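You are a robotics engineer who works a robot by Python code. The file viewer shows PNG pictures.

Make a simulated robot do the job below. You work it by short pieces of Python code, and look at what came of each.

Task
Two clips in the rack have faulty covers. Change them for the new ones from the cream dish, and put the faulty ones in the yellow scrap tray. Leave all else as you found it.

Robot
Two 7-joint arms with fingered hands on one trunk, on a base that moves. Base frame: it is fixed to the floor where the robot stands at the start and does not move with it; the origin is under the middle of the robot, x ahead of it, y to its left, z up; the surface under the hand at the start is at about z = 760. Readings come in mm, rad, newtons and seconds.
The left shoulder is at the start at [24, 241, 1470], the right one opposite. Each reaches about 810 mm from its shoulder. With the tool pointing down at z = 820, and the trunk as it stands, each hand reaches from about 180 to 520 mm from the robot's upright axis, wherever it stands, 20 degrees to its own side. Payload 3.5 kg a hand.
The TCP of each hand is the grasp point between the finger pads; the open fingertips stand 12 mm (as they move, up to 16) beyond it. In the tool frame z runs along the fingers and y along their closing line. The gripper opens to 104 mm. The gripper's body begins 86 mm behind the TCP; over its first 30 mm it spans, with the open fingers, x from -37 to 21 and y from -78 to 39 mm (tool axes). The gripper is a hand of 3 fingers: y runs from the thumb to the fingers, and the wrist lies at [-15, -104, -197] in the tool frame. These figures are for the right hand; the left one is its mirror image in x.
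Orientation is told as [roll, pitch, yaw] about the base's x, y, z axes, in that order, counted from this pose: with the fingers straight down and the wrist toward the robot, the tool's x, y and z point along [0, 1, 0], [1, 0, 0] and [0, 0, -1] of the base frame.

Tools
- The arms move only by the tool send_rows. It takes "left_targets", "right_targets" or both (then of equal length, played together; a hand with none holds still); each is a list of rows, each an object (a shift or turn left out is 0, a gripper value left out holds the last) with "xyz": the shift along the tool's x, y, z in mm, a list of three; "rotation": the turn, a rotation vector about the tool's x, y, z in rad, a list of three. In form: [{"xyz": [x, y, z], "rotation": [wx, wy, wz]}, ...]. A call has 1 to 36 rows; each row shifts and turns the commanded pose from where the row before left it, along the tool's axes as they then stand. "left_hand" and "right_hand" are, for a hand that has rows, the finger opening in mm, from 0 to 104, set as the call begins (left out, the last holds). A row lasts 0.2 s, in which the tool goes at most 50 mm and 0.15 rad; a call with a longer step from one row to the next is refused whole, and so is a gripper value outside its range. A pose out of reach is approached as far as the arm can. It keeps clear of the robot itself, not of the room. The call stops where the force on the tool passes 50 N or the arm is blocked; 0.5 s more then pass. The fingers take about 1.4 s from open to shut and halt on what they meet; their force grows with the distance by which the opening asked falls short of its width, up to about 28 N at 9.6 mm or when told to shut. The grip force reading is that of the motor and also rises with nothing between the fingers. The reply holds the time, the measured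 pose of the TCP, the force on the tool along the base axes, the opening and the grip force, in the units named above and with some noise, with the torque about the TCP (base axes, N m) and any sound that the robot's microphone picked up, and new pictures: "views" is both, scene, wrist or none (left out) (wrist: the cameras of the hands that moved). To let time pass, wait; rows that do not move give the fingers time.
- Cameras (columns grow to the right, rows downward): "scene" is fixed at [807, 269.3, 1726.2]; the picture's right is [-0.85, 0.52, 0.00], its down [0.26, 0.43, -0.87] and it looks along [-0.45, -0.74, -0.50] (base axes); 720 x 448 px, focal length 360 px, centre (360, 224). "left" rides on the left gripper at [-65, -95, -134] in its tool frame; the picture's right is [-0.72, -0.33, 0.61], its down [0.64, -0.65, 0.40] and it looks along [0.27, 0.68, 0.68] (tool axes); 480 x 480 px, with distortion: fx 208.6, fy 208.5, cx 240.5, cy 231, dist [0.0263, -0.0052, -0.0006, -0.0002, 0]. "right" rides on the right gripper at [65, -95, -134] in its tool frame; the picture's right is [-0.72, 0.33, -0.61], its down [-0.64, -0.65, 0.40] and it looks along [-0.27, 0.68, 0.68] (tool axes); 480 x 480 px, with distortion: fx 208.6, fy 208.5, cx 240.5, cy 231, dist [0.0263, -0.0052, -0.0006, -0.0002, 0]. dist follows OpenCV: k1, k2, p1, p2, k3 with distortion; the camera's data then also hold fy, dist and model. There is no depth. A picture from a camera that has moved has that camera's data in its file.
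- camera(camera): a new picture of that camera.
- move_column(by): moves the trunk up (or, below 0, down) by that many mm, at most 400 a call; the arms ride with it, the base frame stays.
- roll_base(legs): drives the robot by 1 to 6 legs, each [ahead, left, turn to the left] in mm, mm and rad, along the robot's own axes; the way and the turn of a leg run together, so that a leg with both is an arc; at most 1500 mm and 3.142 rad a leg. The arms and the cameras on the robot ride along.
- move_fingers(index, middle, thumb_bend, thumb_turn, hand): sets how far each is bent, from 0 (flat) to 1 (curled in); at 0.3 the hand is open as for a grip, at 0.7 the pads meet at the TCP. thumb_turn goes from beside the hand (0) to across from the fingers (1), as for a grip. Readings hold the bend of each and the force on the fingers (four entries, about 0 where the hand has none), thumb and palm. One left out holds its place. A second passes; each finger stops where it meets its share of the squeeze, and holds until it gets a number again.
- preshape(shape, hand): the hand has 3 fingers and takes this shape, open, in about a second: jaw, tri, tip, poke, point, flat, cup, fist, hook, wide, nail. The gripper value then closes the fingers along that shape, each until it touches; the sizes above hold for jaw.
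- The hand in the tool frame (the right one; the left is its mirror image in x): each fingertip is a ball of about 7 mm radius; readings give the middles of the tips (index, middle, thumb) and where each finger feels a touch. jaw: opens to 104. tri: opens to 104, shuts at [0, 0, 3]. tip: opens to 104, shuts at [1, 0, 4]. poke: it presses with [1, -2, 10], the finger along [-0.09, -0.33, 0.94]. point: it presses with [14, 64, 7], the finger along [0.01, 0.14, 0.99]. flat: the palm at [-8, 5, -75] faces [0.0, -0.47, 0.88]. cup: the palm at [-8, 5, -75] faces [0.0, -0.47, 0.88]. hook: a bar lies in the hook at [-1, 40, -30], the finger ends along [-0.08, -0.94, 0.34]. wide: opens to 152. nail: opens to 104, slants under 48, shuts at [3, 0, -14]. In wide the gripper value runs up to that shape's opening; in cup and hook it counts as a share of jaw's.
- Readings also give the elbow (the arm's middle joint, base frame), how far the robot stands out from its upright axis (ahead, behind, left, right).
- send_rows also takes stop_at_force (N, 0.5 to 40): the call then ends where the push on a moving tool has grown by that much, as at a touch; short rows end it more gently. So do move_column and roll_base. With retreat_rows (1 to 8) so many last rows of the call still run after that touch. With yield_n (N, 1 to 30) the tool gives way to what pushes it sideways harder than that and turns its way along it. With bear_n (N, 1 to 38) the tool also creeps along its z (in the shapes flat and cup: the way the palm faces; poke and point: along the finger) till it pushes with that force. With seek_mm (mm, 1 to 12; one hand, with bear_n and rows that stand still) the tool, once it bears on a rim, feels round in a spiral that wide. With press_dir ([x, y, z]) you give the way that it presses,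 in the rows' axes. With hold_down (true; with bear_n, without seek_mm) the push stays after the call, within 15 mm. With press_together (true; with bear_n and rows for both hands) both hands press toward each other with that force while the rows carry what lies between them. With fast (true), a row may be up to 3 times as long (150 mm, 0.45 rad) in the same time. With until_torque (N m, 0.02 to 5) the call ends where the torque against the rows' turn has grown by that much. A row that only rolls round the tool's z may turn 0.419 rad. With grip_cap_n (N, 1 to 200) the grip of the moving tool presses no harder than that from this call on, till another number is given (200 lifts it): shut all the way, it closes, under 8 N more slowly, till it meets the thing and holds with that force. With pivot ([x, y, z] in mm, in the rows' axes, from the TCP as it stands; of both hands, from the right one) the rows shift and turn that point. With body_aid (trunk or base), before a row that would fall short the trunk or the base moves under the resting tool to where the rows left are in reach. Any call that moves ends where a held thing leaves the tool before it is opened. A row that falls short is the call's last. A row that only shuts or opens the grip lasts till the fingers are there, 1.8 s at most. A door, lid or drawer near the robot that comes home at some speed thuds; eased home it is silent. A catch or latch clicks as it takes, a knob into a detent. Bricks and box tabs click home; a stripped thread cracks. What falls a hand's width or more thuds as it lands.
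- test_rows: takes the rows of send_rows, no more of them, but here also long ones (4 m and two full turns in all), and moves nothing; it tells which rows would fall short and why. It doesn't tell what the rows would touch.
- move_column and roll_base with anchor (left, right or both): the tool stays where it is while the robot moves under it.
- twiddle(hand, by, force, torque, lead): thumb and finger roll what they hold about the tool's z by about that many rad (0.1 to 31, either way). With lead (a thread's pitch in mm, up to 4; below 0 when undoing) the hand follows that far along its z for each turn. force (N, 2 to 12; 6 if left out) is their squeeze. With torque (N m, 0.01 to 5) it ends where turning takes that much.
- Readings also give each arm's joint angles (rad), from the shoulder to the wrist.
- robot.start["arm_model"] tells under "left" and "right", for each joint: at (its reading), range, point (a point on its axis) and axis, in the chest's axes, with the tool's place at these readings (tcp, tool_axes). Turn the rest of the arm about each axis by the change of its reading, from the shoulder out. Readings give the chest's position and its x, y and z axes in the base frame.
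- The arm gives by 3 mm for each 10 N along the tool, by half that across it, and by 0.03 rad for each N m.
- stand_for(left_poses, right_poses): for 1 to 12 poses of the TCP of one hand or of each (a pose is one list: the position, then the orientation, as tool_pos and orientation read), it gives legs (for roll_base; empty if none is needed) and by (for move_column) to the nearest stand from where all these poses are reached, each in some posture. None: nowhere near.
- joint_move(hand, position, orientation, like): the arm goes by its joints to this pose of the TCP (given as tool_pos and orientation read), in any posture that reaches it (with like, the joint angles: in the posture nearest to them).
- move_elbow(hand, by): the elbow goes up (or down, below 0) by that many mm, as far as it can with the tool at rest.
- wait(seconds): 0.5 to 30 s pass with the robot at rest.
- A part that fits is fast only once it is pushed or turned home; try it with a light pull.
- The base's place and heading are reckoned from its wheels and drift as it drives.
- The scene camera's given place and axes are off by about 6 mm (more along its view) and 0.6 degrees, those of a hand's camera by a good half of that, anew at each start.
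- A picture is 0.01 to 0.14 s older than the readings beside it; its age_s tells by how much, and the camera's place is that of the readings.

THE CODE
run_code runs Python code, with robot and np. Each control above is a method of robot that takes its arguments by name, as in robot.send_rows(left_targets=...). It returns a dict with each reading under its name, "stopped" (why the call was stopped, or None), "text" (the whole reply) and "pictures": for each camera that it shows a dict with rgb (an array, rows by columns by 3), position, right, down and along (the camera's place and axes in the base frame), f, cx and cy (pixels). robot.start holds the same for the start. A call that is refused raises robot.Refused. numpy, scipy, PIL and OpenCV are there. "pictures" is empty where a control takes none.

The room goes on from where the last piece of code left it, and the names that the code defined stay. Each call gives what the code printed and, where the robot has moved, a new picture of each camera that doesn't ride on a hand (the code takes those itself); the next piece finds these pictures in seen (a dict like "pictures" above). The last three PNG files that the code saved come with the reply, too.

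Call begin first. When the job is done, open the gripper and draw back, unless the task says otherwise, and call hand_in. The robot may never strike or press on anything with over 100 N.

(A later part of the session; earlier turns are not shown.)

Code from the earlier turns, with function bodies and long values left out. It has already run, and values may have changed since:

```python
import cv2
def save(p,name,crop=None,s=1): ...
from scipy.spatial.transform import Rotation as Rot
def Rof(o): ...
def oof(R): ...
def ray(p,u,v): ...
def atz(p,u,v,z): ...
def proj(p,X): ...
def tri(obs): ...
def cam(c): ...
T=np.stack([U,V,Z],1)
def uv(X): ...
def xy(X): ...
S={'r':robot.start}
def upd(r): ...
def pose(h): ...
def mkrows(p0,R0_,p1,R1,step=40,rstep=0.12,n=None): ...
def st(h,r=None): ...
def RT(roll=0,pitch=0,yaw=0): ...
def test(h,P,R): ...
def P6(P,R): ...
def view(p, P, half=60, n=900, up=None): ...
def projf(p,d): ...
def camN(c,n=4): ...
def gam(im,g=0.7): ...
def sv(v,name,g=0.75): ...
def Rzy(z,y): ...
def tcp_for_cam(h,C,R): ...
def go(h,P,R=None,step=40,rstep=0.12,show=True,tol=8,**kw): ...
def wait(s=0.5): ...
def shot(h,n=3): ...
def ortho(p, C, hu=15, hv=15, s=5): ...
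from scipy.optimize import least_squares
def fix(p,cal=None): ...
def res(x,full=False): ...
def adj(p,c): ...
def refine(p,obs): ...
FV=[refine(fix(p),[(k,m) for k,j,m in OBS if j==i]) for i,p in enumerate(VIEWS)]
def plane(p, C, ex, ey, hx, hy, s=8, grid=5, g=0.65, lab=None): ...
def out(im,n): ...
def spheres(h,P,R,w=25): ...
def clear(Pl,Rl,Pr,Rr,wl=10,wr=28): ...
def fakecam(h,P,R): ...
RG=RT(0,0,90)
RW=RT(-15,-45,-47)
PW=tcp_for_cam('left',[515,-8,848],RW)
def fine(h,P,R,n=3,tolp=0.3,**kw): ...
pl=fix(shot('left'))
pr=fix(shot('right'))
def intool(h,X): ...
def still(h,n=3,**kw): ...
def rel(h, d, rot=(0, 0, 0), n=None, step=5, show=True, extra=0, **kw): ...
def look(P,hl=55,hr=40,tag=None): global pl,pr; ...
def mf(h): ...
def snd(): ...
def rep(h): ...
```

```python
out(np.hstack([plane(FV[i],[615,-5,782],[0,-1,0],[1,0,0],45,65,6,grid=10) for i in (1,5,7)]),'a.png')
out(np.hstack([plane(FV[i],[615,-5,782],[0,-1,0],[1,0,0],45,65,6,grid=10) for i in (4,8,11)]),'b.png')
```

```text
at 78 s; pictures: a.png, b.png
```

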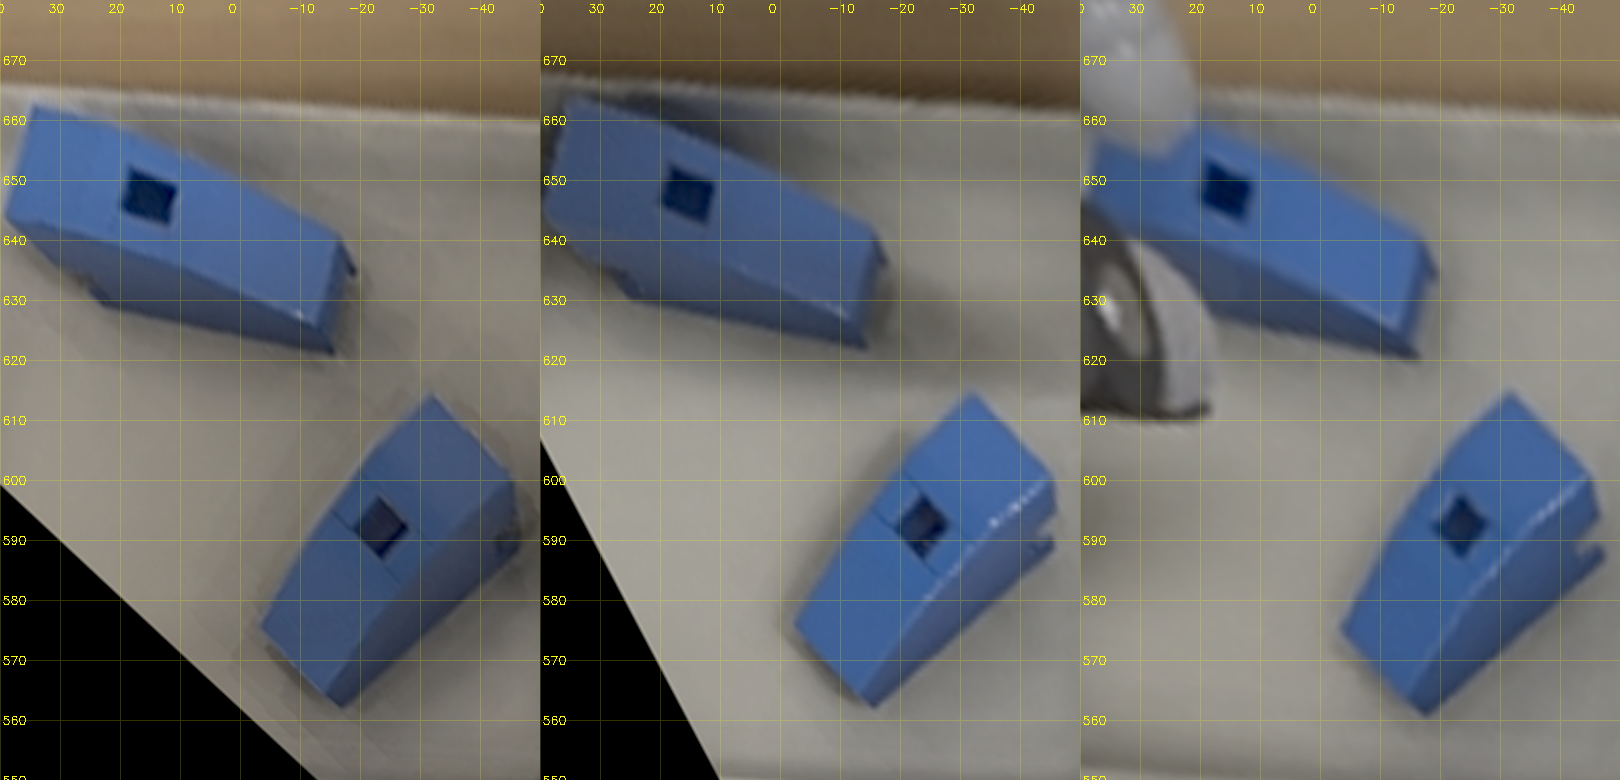

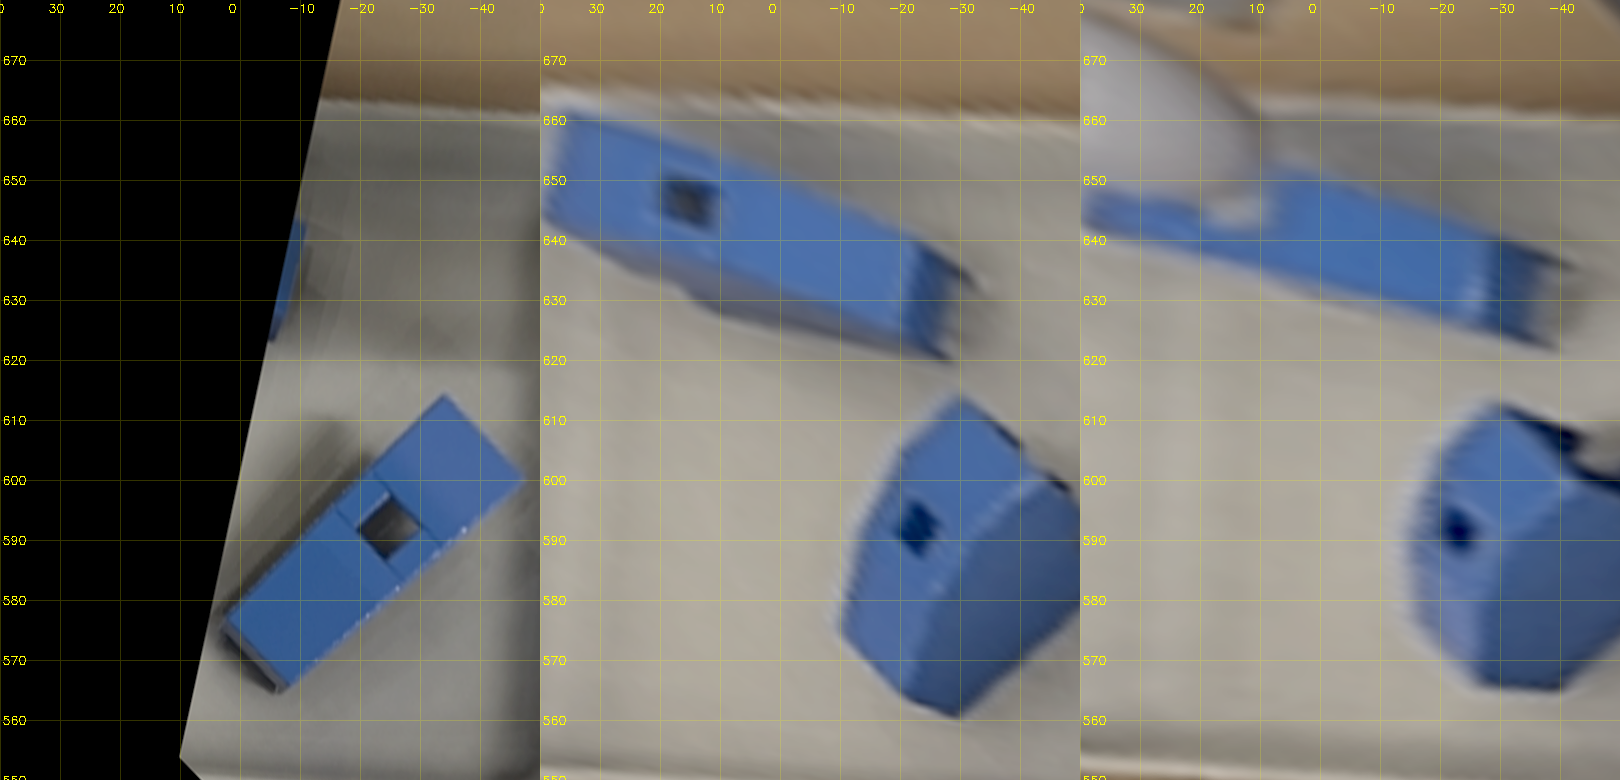

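```python
def hw(a): return 8.0+(a+26.3)*(9.9-8.0)/48
PROF=[(-26.3,0),(-26.3,10.6),(-9.3,17.4),(7.2,21.2),(21.7,20.8),(21.7,9),(14,9),(14,4),(18.3,4),(18.3,0)]
def topc(a): return np.interp(a,[-26.3,-9.3,7.2,21.7],[10.6,17.4,21.2,20.8])
def cover_edges():
    E=[]
    for s in (1,-1):
        pts=[(a,s*hw(a),c) for a,c in PROF]
        E+=[(pts[i],pts[(i+1)%len(pts)]) for i in range(len(pts))]
    for a,c in PROF[1:5]:E.append(((a,hw(a),c),(a,-hw(a),c)))
    w=[(-3.9,3.6),(3.9,3.6),(3.9,-3.6),(-3.9,-3.6)];w=[(a,b,topc(a)) for a,b in w]
    E+=[(w[i],w[(i+1)%4]) for i in range(4)]
    return np.array(E,float)
def Rc(yaw,pitch=0,roll=0): return Rot.from_euler('xyz',[roll,pitch,yaw],degrees=True).as_matrix()
def draw(v,O,R,col=(255,255,0),im=None,g=0.65):
    if im is None: im=gam(v['rgb'],g).copy()
    E=cover_edges()@R.T+np.array(O)
    for e in E:
        q=proj(v,e@T.T);cv2.line(im,tuple((q[0]*16).astype(int).tolist()),tuple((q[1]*16).astype(int).tolist()),col,1,cv2.LINE_AA,4)
    return im
O1=[582.6,-136.05,775.5];O3=[582.3,-228.2,775.9];O2=[582.5,-182.05,775.7]
ims=[draw(view(FV[i],np.array(O)+[0,0,10],33,530),O,Rc(0)) for i,O in [(3,O1),(7,O1),(4,O1),(10,O3),(11,O2),(11,O3)]]
out(np.vstack([np.hstack(ims[:3]),np.hstack(ims[3:])]),'a.png')
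N1=[592.3,-24,763];N2=[647.3,15,762.7]
ims=[draw(view(FV[i],np.array(O)+[0,0,10],33,530),O,Rc(y)) for i,O,y in [(1,N1,-43),(4,N1,-43),(8,N1,-43),(1,N2,72),(5,N2,72),(8,N2,72)]]
out(np.vstack([np.hstack(ims[:3]),np.hstack(ims[3:])]),'b.png')
```

```text
at 78 s; pictures: a.png, b.png
```

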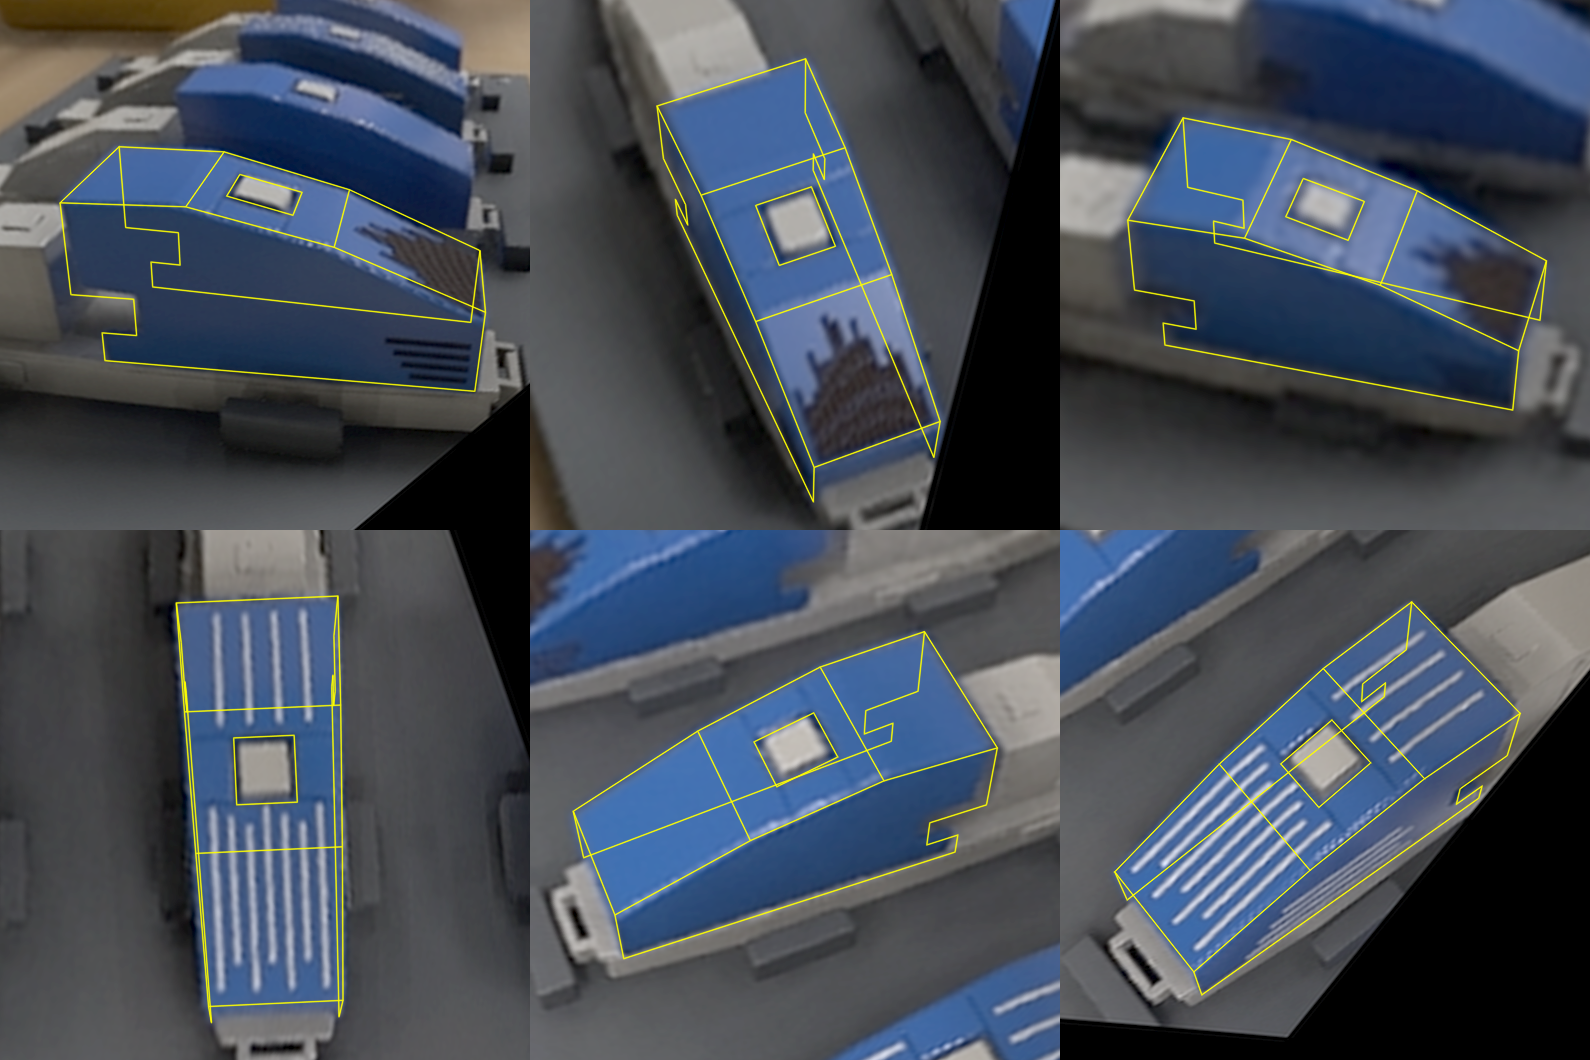

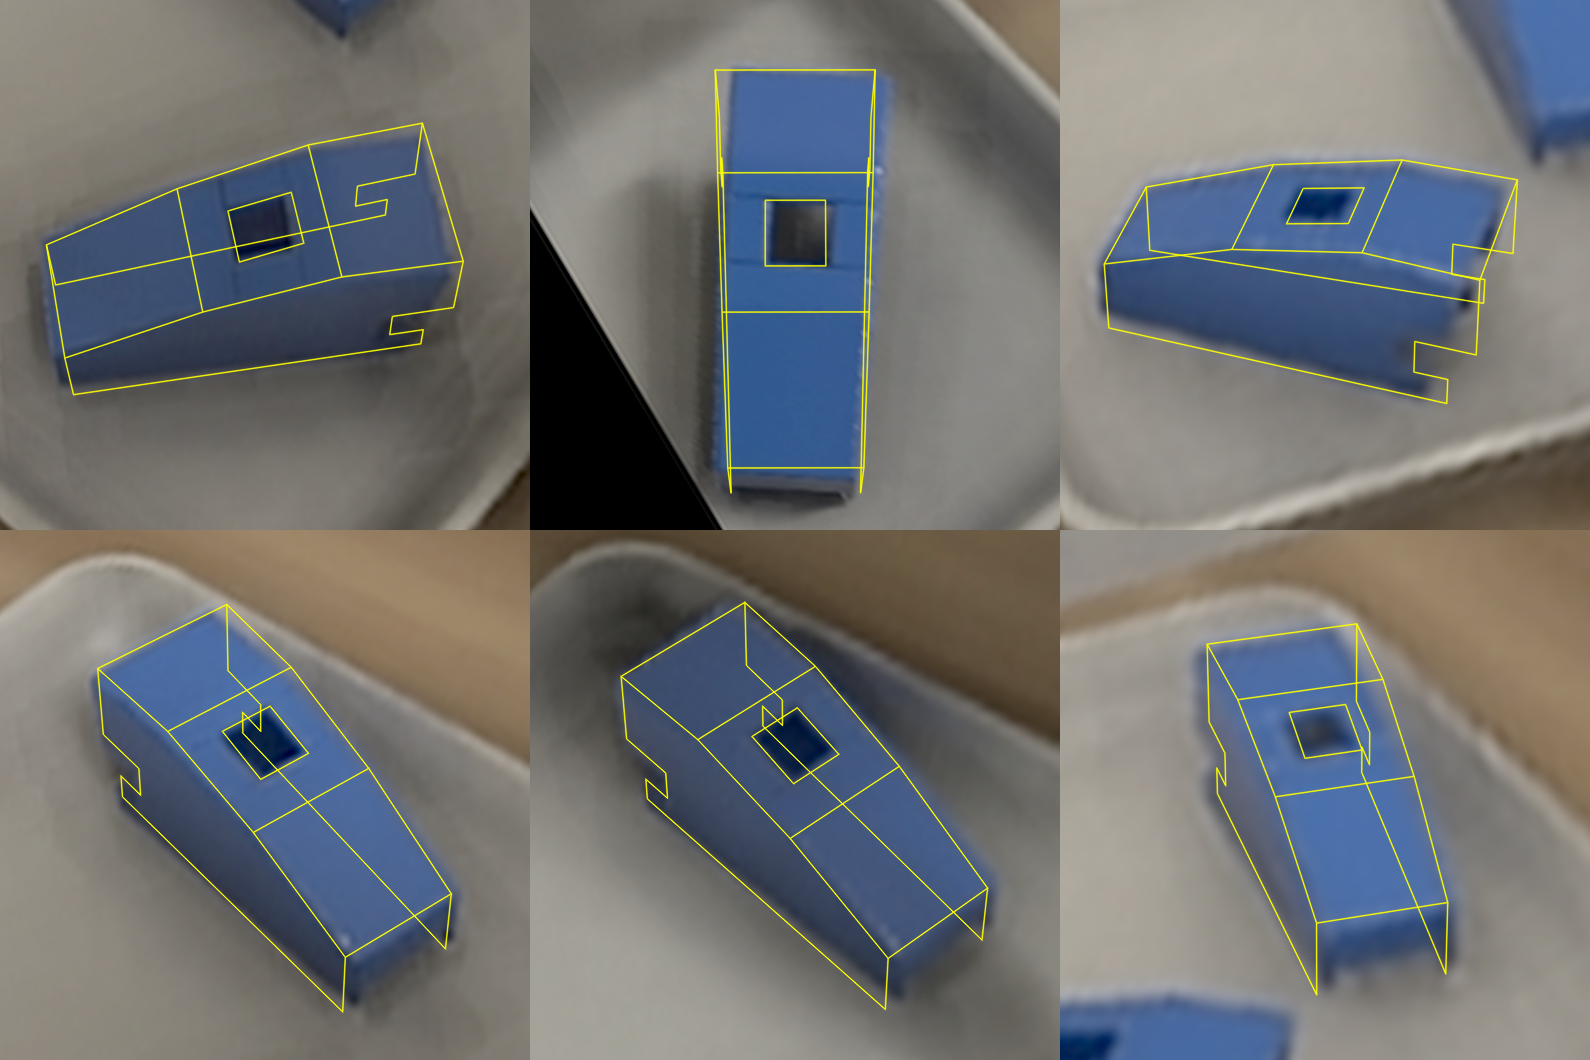

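```python
from scipy.ndimage import map_coordinates
from scipy.spatial import ConvexHull
SH=np.array([-26.3,10.6,-9.3,17.4,7.2,21.2,21.7,20.8,8.0,9.9,0.0])
def verts(sh=None):
    sh=SH if sh is None else sh
    a0,c0,a1,c1,a2,c2,a3,c3,w0,w1,b0=sh
    pr_=[(a0,b0),(a0,c0),(a1,c1),(a2,c2),(a3,c3),(a3,9),(18.3,0)]
    return np.array([(a,s*(w0+(a-a0)*(w1-w0)/(a3-a0)),c) for s in (1,-1) for a,c in pr_])
EDG=[(i+o,j+o) for o in (0,7) for i,j in [(0,1),(1,2),(2,3),(3,4),(4,5),(6,0)]]+[(i,i+7) for i in (1,2,3,4)]
def blue(p):
    im=np.asarray(p['rgb'],float);return (im[...,2]-im[...,0])/(im[...,2]+im[...,0]+20)
def pj(p,X): return projf(p,np.asarray(X)@T.T-p['position'])
def edgeobs(p,O,R,rng=2.0,sh=None):
    Vv=verts(sh)@R.T+O;q=pj(p,Vv);B=blue(p)
    d=Vv@T.T-p['position'];qq=np.stack([d@p['right'],d@p['down']],1)/(d@p['along'])[:,None]
    hs={tuple(sorted(s)) for s in ConvexHull(qq).simplices.tolist()}
    cen=q.mean(0);ob=[]
    for i,j in EDG:
        if tuple(sorted((i,j))) not in hs: continue
        Lg=np.linalg.norm(q[i]-q[j]);n=int(Lg/2.0)
        for t in (np.arange(n)+0.5)/max(n,1):
            if min(t,1-t)*Lg<1.5:continue
            X=Vv[i]*(1-t)+Vv[j]*t;m=pj(p,X);tg=pj(p,X+(Vv[j]-Vv[i])*0.01)-m;tg/=np.linalg.norm(tg);nr=np.array([tg[1],-tg[0]])
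            if nr@(m-cen)<0:nr=-nr
            if not(5<m[0]<475 and 5<m[1]<475):continue
            s=np.arange(-rng-2,rng+2.01,0.1);pts=m+s[:,None]*nr
            b=map_coordinates(B,[pts[:,1],pts[:,0]],order=1)
            bi,bo=b[:8].mean(),b[-8:].mean()
            if bi<0.15 or bo>0.09:continue
            im=np.asarray(p['rgb'],float);c=np.stack([map_coordinates(im[...,k],[pts[:,1],pts[:,0]],order=1) for k in range(3)],1)
            dd=c[:,2]-c[:,0];di,do=dd[:8].mean(),dd[-8:].mean()
            cr=np.where((dd[:-1]>(di+do)/2)&(dd[1:]<=(di+do)/2))[0]
            if len(cr)!=1 or abs(s[cr[0]])>rng:continue
            ob.append((i,j,t,m+s[cr[0]]*nr,nr))
    return ob
def eres(p,ob,O,R,sh=None):
    if not ob:return np.zeros(0)
    Vv=verts(sh)@R.T+O
    X=np.array([Vv[i]*(1-t)+Vv[j]*t for i,j,t,_,_ in ob]);m=np.array([o[3] for o in ob]);n=np.array([o[4] for o in ob])
    return ((pj(p,X)-m)*n).sum(1)
def fitcover(views,O,ypr=(0,0,0),prior=(5,5,5,10,10,10),its=(4,3,2,1.5),quiet=False):
    x0=np.array(list(O)+list(ypr),float);x=x0.copy()
    for rng in its:
        obs=[edgeobs(p,x[:3],Rc(*x[3:]),rng) for p in views]
        f=lambda y:np.concatenate([eres(p,ob,y[:3],Rc(*y[3:]))/0.4 for p,ob in zip(views,obs)]+[(y-x0)/np.array(prior)])
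        s=least_squares(f,x,loss='cauchy');x=s.x
    sd=np.sqrt(np.diag(np.linalg.inv(s.jac.T@s.jac)))
    if not quiet:print('fit',x,'sd',sd,'n',[len(o) for o in obs],'rms %.2f'%(0.4*np.sqrt(np.mean(s.fun**2))))
    return x
sets=[(O1,[0,1,4,5,6,7,8,10,11]),(O2,[0,5,6,8,10,11]),(O3,[0,5,6,8,9,10,11]),([582.2,-274,776.2],[0,1,6,8,9])]
xs=[fitcover([FV[i] for i in ii],O) for O,ii in sets]
for rng in (2,1.5):
    obs=[[edgeobs(FV[i],x[:3],Rc(*x[3:]),rng) for i in ii] for x,(O,ii) in zip(xs,sets)]
    SH0=SH.copy()
    def f(y):
        sh=y[:11];r=[(sh-SH0)/0.3]
        for k,(O,ii) in enumerate(sets):
            x=y[11+6*k:17+6*k];r.append((x-np.array(list(O)+[0,0,0]))/np.array([.1,.5,.3,.5,.1,.2]))
            r+=[eres(FV[i],ob,x[:3],Rc(*x[3:]),sh)/0.4 for i,ob in zip(ii,obs[k])]
        return np.concatenate(r)
    y=least_squares(f,np.concatenate([SH]+xs),loss='cauchy').x;SH=y[:11];xs=list(y[11:].reshape(-1,6));print(SH);print(np.array(xs))
x1=fitcover([FV[i] for i in (1,4,5,6,7,8,11)],N1,(-43,0,0));x2=fitcover([FV[i] for i in (1,5,8)],N2,(72,0,0))
```

```text
fit [ 581.7  -136.75  776.36   -0.22    1.39   -2.07] sd [0.1  0.07 0.09 0.16 0.43 0.28] n [52, 55, 32, 44, 40, 74, 37, 34, 49] rms 0.57
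fit [ 582.1  -181.28  775.87    0.77    0.52    3.48] sd [0.09 0.08 0.09 0.19 0.38 0.31] n [42, 32, 40, 41, 59, 75] rms 0.45
fit [ 581.98 -228.02  776.63    0.48    0.46    0.69] sd [0.07 0.06 0.07 0.12 0.36 0.22] n [37, 37, 57, 44, 35, 69, 89] rms 0.44
fit [ 581.79 -273.75  776.79    0.25    0.31    1.2 ] sd [0.11 0.09 0.09 0.19 0.4  0.39] n [42, 51, 56, 32, 59] rms 0.41
[-26.15   9.97  -9.37  17.19   7.25  21.23  21.2   20.79   8.22   9.51
   0.92]
[[ 582.35 -136.48  776.37    0.01    0.01   -0.72]
 [ 582.5  -181.89  776.18    0.42   -0.03    1.3 ]
 [ 582.29 -228.21  777.06    0.19    0.02    0.04]
 [ 582.26 -273.92  776.69   -0.05   -0.03    0.44]]
[-26.19   9.76  -9.36  17.05   7.36  21.12  21.19  20.74   8.22   9.53
   0.98]
[[ 582.36 -136.58  776.41    0.21    0.03   -1.07]
 [ 582.48 -182.12  776.3     0.29   -0.05    0.28]
 [ 582.32 -228.19  777.06    0.2     0.01    0.02]
 [ 582.27 -273.97  776.67   -0.12   -0.03    0.16]]
fit [591.47 -24.15 764.3  -46.81  -0.8   -0.17] sd [0.11 0.1  0.11 0.16 0.33 0.38] n [86, 104, 73, 42, 48, 34, 19] rms 0.32
fit [647.2   15.46 762.81  74.38   2.16   0.92] sd [0.87 1.01 1.33 1.8  3.17 1.51] n [57, 48, 17] rms 0.38
at 78 s; pictures: none, as the robot has not moved
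```

```python
go('left',PW+[0,70,50],RW)
go('left',[600,170,900],RT(0,-40,-40))
go('right',[582,-136,850],RG)
R1=RT(0,0,43.2)
go('right',[592,-25,850],R1)
fine('right',[592.2,-24.8,805],R1)
pr=fix(shot('right'));pl=fix(shot('left'))
x1b=fitcover([pr,pl],x1[:3],x1[3:],prior=(2,2,0.5,3,0.5,0.5))
out(np.hstack([draw(view(q,x1[:3]+[0,0,10],50,800),x1[:3],Rc(*x1[3:])) for q in (pl,pr)]),'a.png')
```

```text
left uvz [651.67 -44.3  862.  ] rpyT [-15.53 -45.15 -46.7 ] F [-0.32  0.31  1.2 ] w 10.3 g 0.1 stop None t 78.8
left uvz [601.26 171.04 900.2 ] rpyT [ -0.06 -39.71 -40.  ] F [-0.55  0.66  0.1 ] w 10.3 g 0.0 stop None t 80.5
right uvz [ 581.94 -137.17  850.1 ] rpyT [ 0.    0.   90.17] F [ 0.44 -0.06  0.5 ] w 26.7 g 0.0 stop None t 81.2
right uvz [592.36 -24.71 849.7 ] rpyT [ 0.11  0.23 42.96] F [0.41 0.04 0.5 ] w 26.7 g 0.1 stop None t 83.1
right uvz [592.74 -24.89 807.1 ] rpyT [-0.06  0.06 43.08] F [ 0.25 -0.12  0.  ] w 26.7 g 0.1 stop None t 86.4
fit [592.18 -23.38 765.21 -44.44   3.33  -0.07] sd [0.27 0.2  0.25 0.6  1.07 0.49] n [37, 20] rms 0.61
at 86 s; pictures: scene, a.png
```

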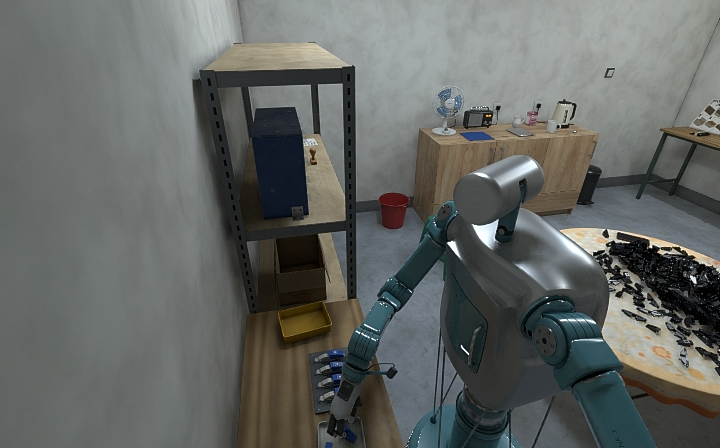

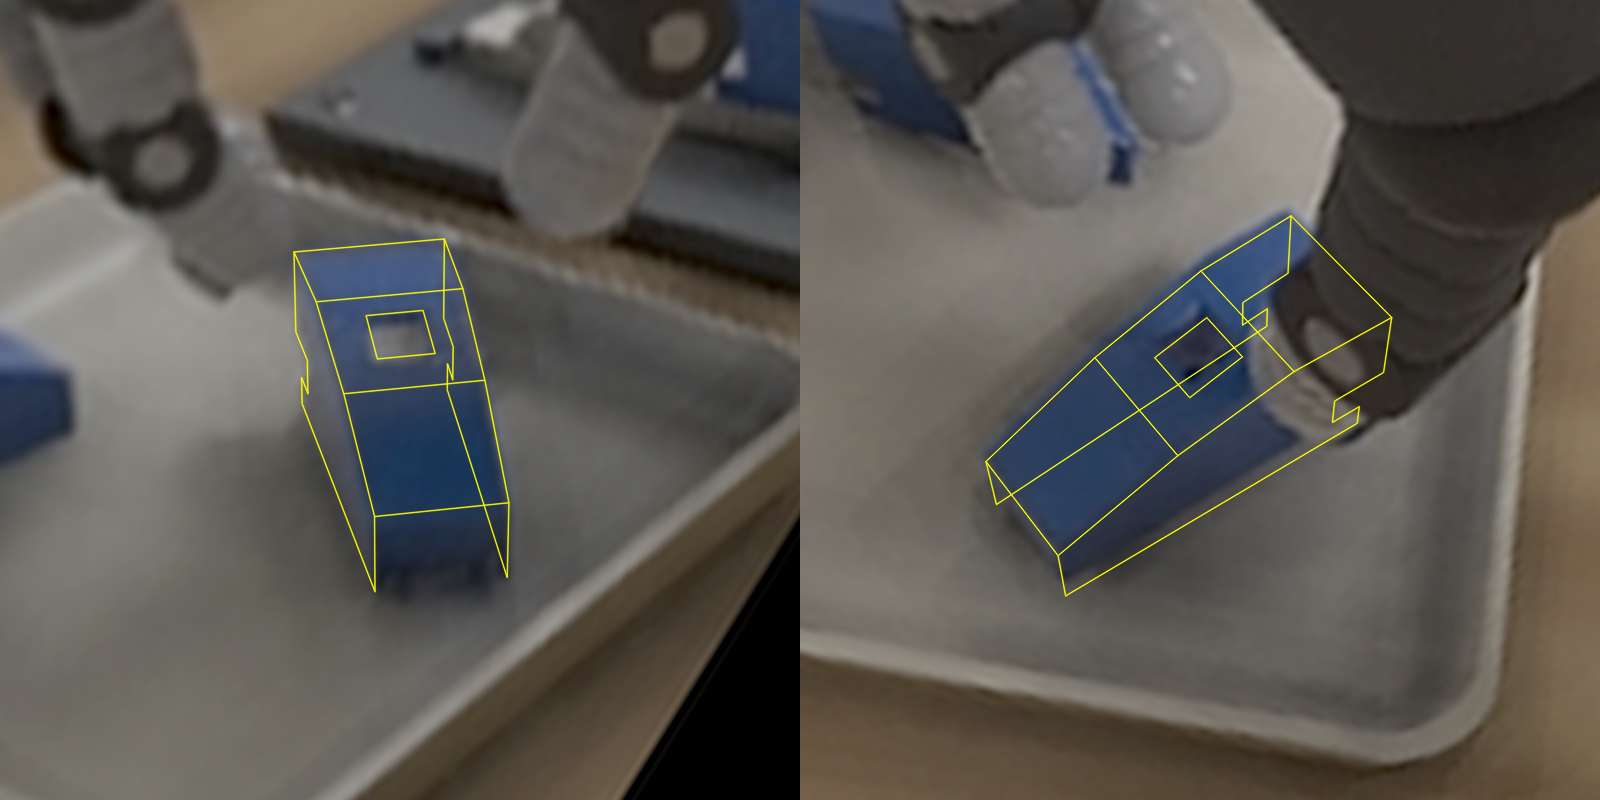

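```python
rel('right',[0,0.5,-14],step=4,stop_at_force=3)
p_=uv(pose('right')[0]);rel('right',np.array([592.6,-24.0,779.0])-p_,step=3,stop_at_force=3)
still('right',8,right_hand=0,grip_cap_n=12);rep('right');print(S['r']['right_fingertips'],S['r'].get('right_touch'),S['r']['right_finger forces'])
look([592,-24,775],50,40,'a')
rel('right',[0,0,30],step=6)
look([592,-24,805],50,40,'b')
```

```text
right uvz [590.53 -25.24 792.5 ] rpyT [ 0.06  0.17 43.36] F [ 0.48 -0.47  0.9 ] w 26.7 g 0.1 stop None t 87.6
right uvz [593.47 -23.05 778.3 ] rpyT [ 0.11  0.06 43.19] F [0.38 0.13 0.  ] w 26.7 g 0.1 stop None t 89.0
[593.72 -22.85 778.7 ] [ 0.11  0.06 43.19] F [-0.03 -0.27  0.28] Tq [ 0.03  0.02 -0.01] w 12.8 g 12.2 None []
[[5.5, 13.9, 3.8], [-11.0, 13.9, 3.9], [0.3, -13.8, 2.1]] [[7.0, 10.2, 3.7], [-11.0, 8.8, 4.5], [0.6, -8.8, 2.8]] [6.7, 5.0, 0.0, 0.1, 11.8, 0.0]
right uvz [594.37 -21.99 808.3 ] rpyT [ 0.11  0.06 43.19] F [ 1.11 -0.14  0.1 ] w 12.5 g 11.7 stop None t 92.7
at 93 s; pictures: scene, a.png, b.png
```

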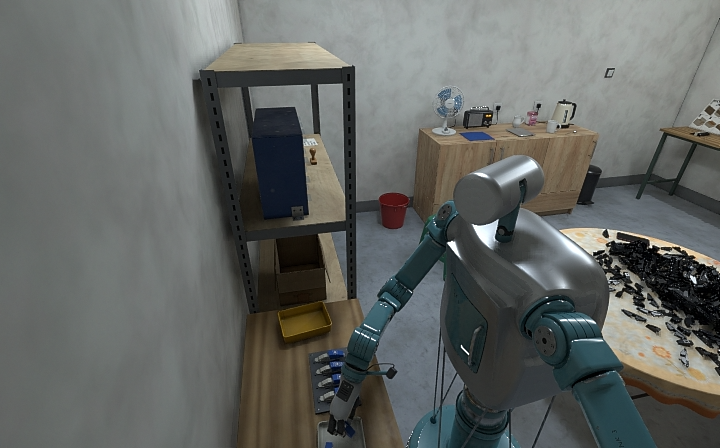

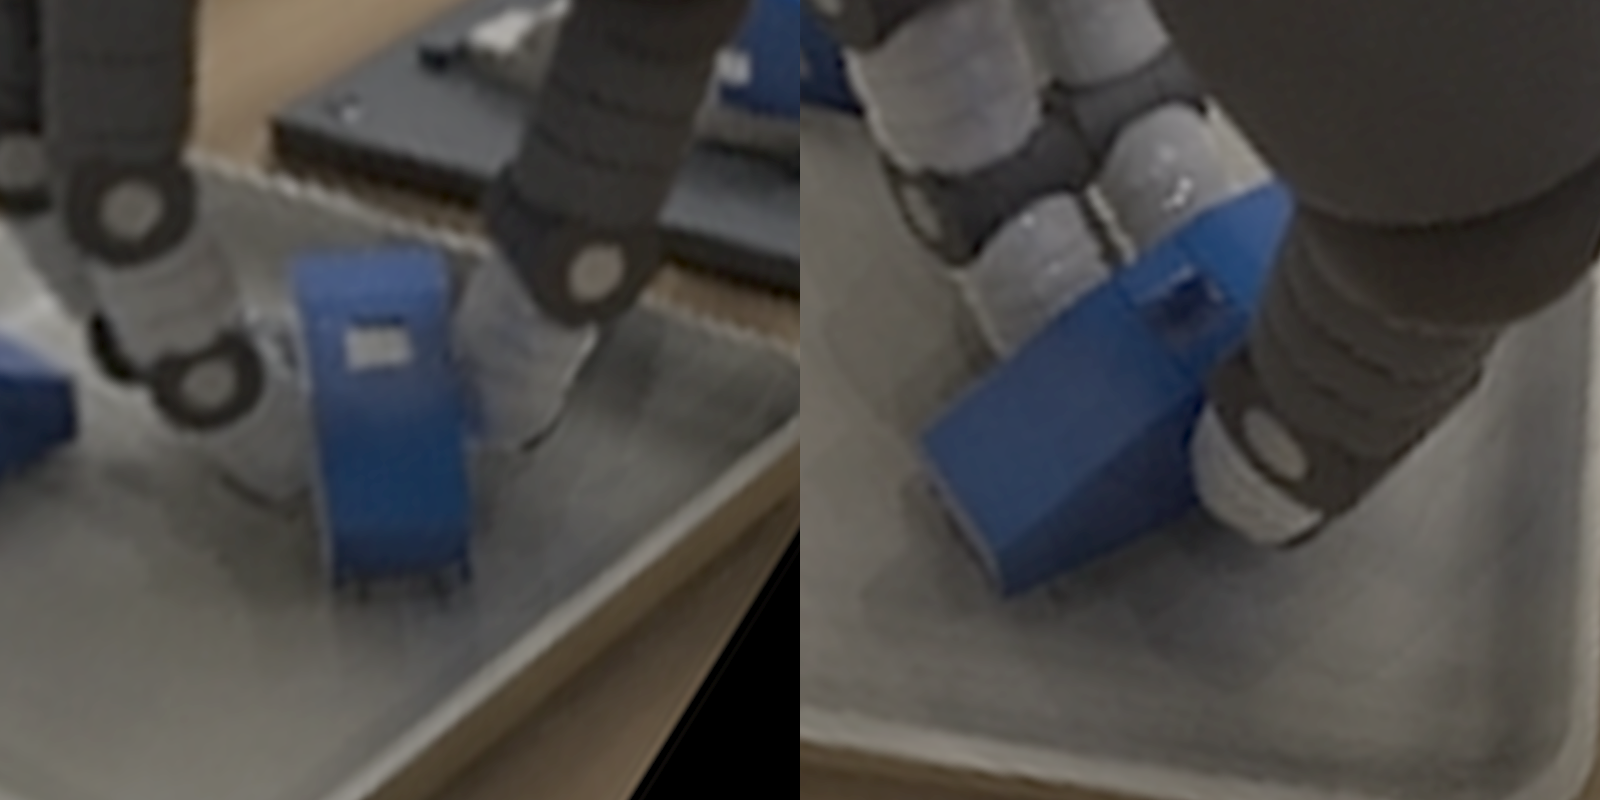

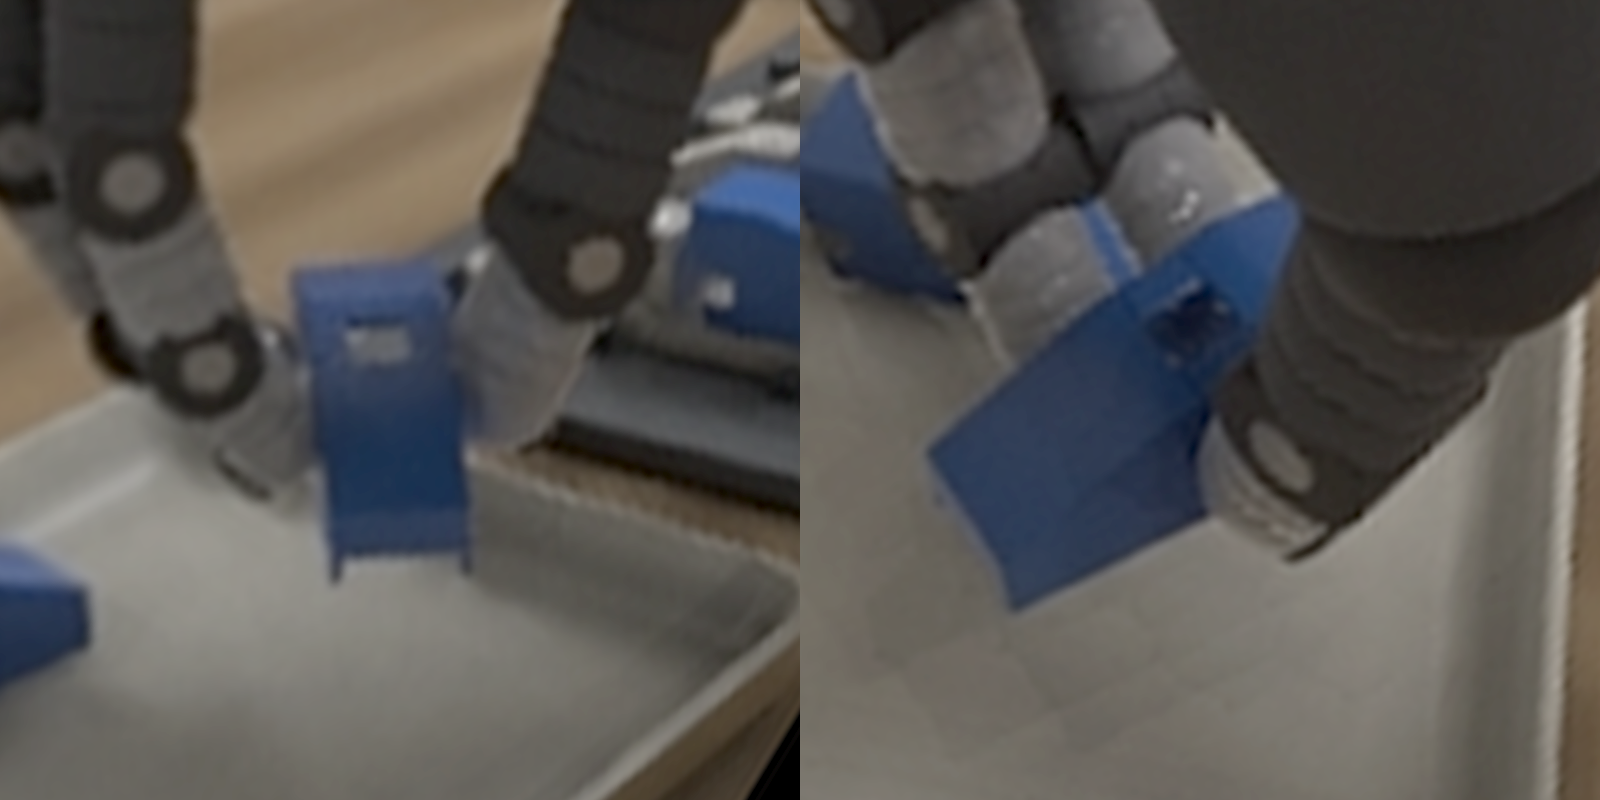

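```python
def gap(Pl,Rl,Pr,Rr,wl=10,wr=20):
    a,ra=spheres('left',Pl,Rl,wl);b,rb=spheres('right',Pr,Rr,wr)
    D=np.linalg.norm(a[:,None]-b[None],axis=-1)-ra[:,None]-rb[None]
    return D.min(),(a[:,2]-ra).min(),(b[:,2]-rb).min()
def search_cam(h,C,targets,Po,Ro,yaws,zmin=810,top=6,w=10,wo=20):
    res_=[]
    for ro in (-30,-15,0,15,30):
      for pi in range(-75,11,10):
        for ya in yaws:
            R=RT(ro,pi,ya);P=tcp_for_cam(h,C,R);fc=fakecam(h,P,R)
            d=np.array([xy(t)-fc['position'] for t in targets])
            if (d@fc['along']).min()<10:continue
            m=projf(fc,d)
            if h=='right':m[:,0]=481-m[:,0]
            if m.min()<15 or m.max()>465:continue
            if np.any((m[:,0]<275)&(m[:,1]>175)&(m[:,1]<330)) or np.any((m[:,0]<170)&(m[:,1]>175)):continue
            g,zl,zr=gap(P,R,Po,Ro,w,wo) if h=='left' else gap(Po,Ro,P,R,wo,w)
            zz=zl if h=='left' else zr
            if zz<zmin:continue
            res_.append((min(g,40)-0.1*abs(ro),g,zz,(ro,pi,ya),P,m.mean(0)))
    res_.sort(key=lambda a:-a[0])
    for a in res_[:top]:print('gap %.0f low %.0f'%a[1:3],a[3],a[4],a[5])
PS=np.array([570,-130,900.]);RS=RT(0,-65,90)
tz=uv(RS[:,2])
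tg=[PS+tz*10+[s*28,0,0] for s in (-1,1)]
search_cam('left',PS+tz*85,tg,PS,RS,range(-90,1,10),top=12)
test('right',PS,RS)
```

```text
gap 48 low 822 (0, -75, -70) [ 683.76 -175.47  921.16] [373.28 128.59]
gap 47 low 816 (-15, -75, -60) [ 677.27 -182.55  917.99] [368.85 146.76]
gap 39 low 826 (15, -75, -90) [ 667.47 -186.33  926.69] [342.5  158.37]
gap 52 low 815 (-30, -55, -50) [ 675.04 -194.8   856.69] [357.38  89.68]
every row is in reach
right fingertips at the last pose, as now bent (base frame): [[492.0, -301.0, 911.0], [508.0, -307.0, 911.0], [494.0, -315.0, 886.0]]
at 93 s; pictures: scene
```

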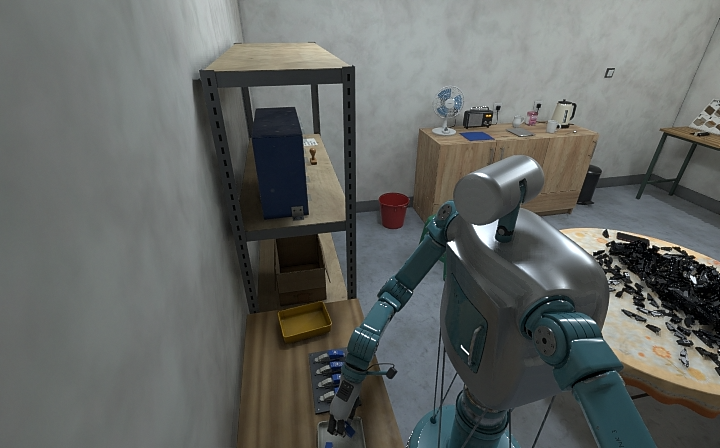

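```python
PS=np.array([570,-110,920.])
go('right',[585,-50,880],RT(0,-10,55))
go('right',PS,RS)
RV=RT(-22,-62,-52);PV=tcp_for_cam('left',PS+tz*85,RV);print(PV,gap(PV,RV,PS,RS))
test('left',PV+[15,110,0],RV)
go('left',PV+[15,110,0],RV)
go('left',PV,RV,step=20,stop_at_force=4)
wait()
pl=fix(shot('left',5));save(pl,'b.png',s=2)
sv(view(pl,uv(pose('right')[0])+tz*8,35,1000),'a.png',0.5)
```

```text
right uvz [583.71 -51.47 881.3 ] rpyT [ -0.17 -10.03  55.28] F [-0.22  0.03 -0.1 ] w 12.5 g 11.4 stop None t 93.7
right uvz [ 571.17 -110.64  918.  ] rpyT [ -0.29 -65.32  90.4 ] F [-0.22  0.03  0.8 ] w 12.4 g 12.3 stop None t 96.2
[ 686.17 -165.3   898.2 ] (np.float64(51.89330135383425), np.float64(839.4845945402199), np.float64(858.9997877111061))
every row is in reach
left fingertips at the last pose, as now bent (base frame): [[639.0, -292.0, 909.0], [656.0, -292.0, 906.0], [641.0, -280.0, 886.0]]
left uvz [698.72 -54.63 897.6 ] rpyT [-20.97 -62.17 -53.06] F [-0.35  0.41  0.3 ] w 10.3 g 0.0 stop None t 98.1
left uvz [ 690.51 -166.11  899.7 ] rpyT [-21.77 -61.99 -52.09] F [ 0.35 -0.09 -0.3 ] w 10.3 g 0.1 stop None t 103.1
at 104 s; pictures: scene, b.png, a.png
```

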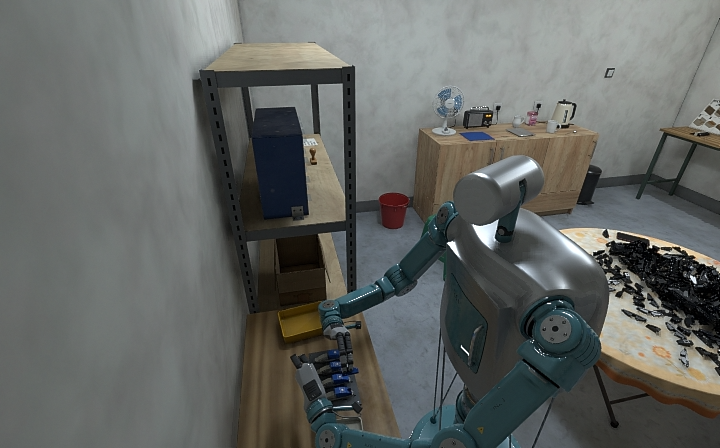

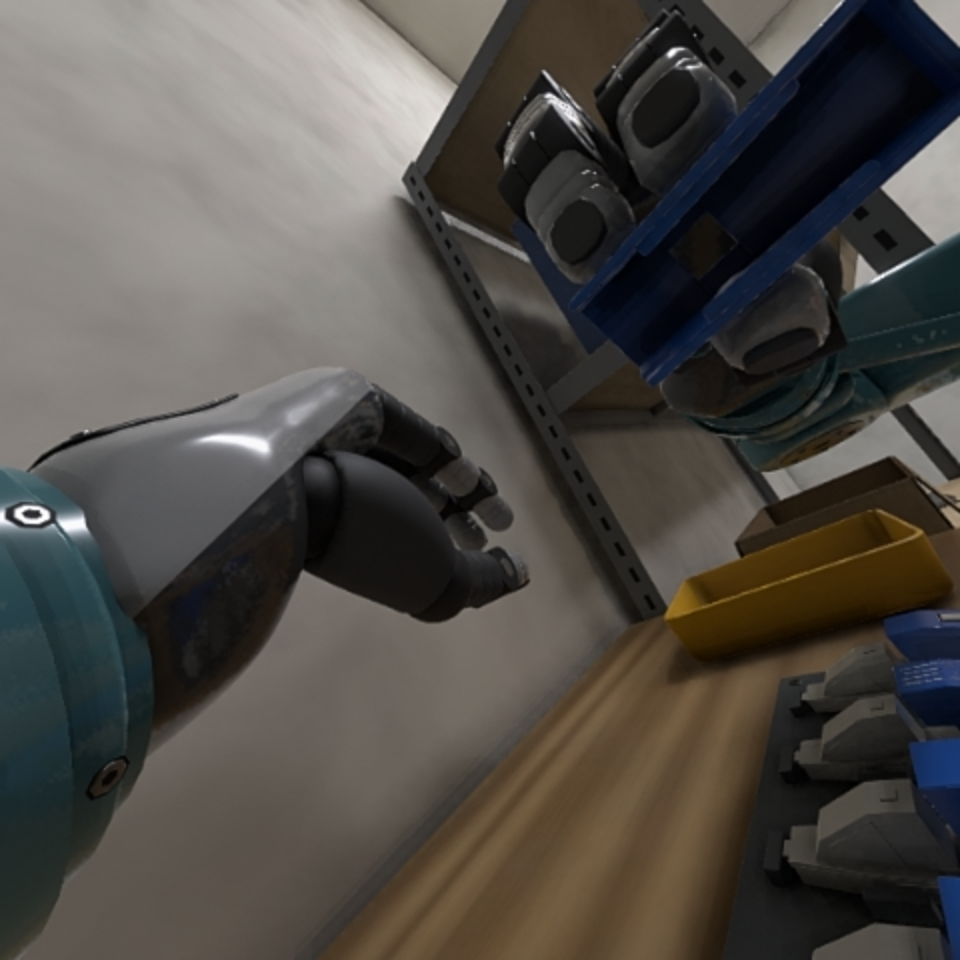

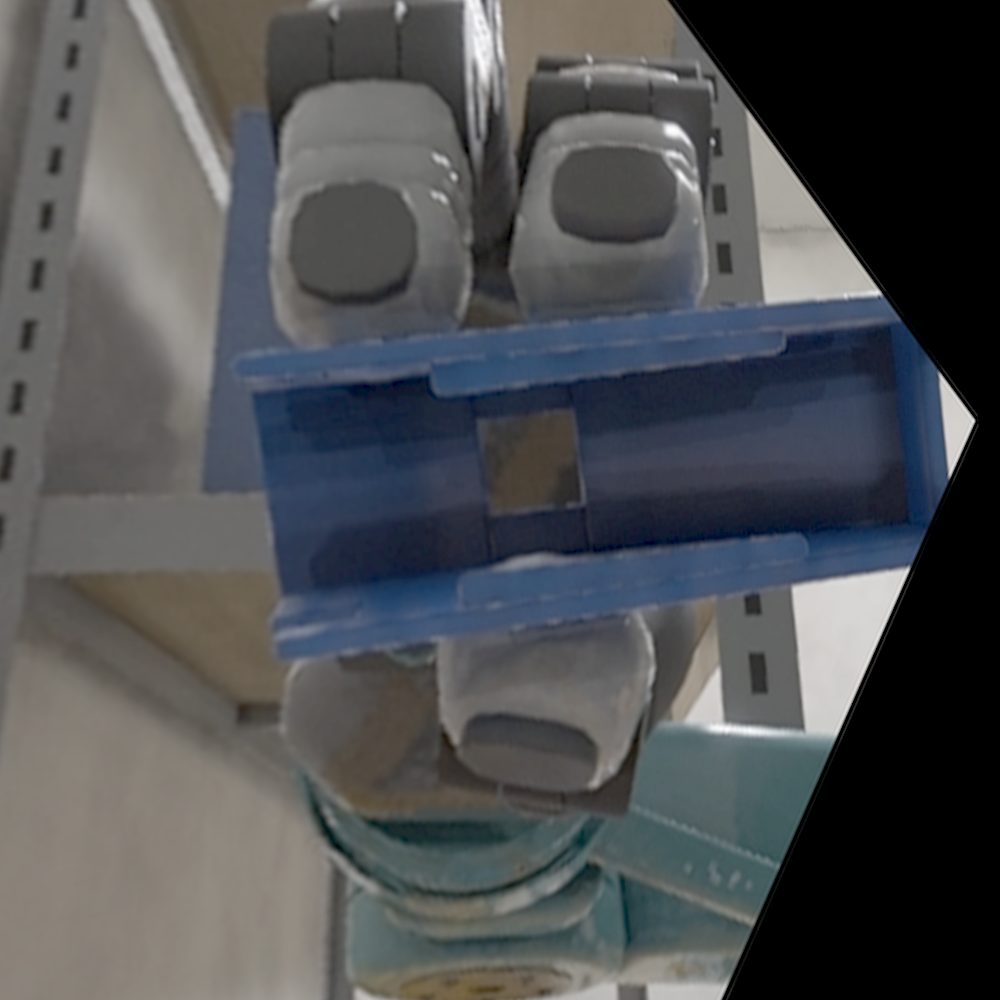

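```python
ims=[];INS=[]
for P,R in [(PS+[12,0,0],RT(0,-35,90)),(PS+[12,0,0],RT(0,-65,125)),(PS+[12,0,0],RT(0,-65,60))]:
    g=gap(PV,RV,P,R);print(g)
    if g[0]<15: continue
    go('right',P,R,rstep=0.08,tol=15);wait()
    pl=fix(shot('left',5));p0,Ra=pose('right');INS.append((pl,p0,Ra))
    ims.append(gam(view(pl,uv(p0+Ra[:,2]*8),30,800)['rgb'],0.5))
for i,im in enumerate(ims):out(im,'abc'[i]+'.png')
```

```text
(np.float64(38.69015909665622), np.float64(839.4845945402199), np.float64(899.7917444491652))
right uvz [ 583.41 -108.68  921.3 ] rpyT [  0.52 -34.95  89.72] F [ 0.03  0.22 -0.7 ] w 12.0 g 11.8 stop None t 105.4
(np.float64(8.13733048241302), np.float64(839.4845945402199), np.float64(858.9997877111061))
(np.float64(40.54607600976219), np.float64(839.4845945402199), np.float64(858.9997877111061))
right uvz [ 579.91 -111.71  919.3 ] rpyT [ -0.23 -65.09  59.64] F [-0.1   0.28  1.1 ] w 12.6 g 11.3 stop None t 108.6
at 109 s; pictures: scene, a.png, b.png
```

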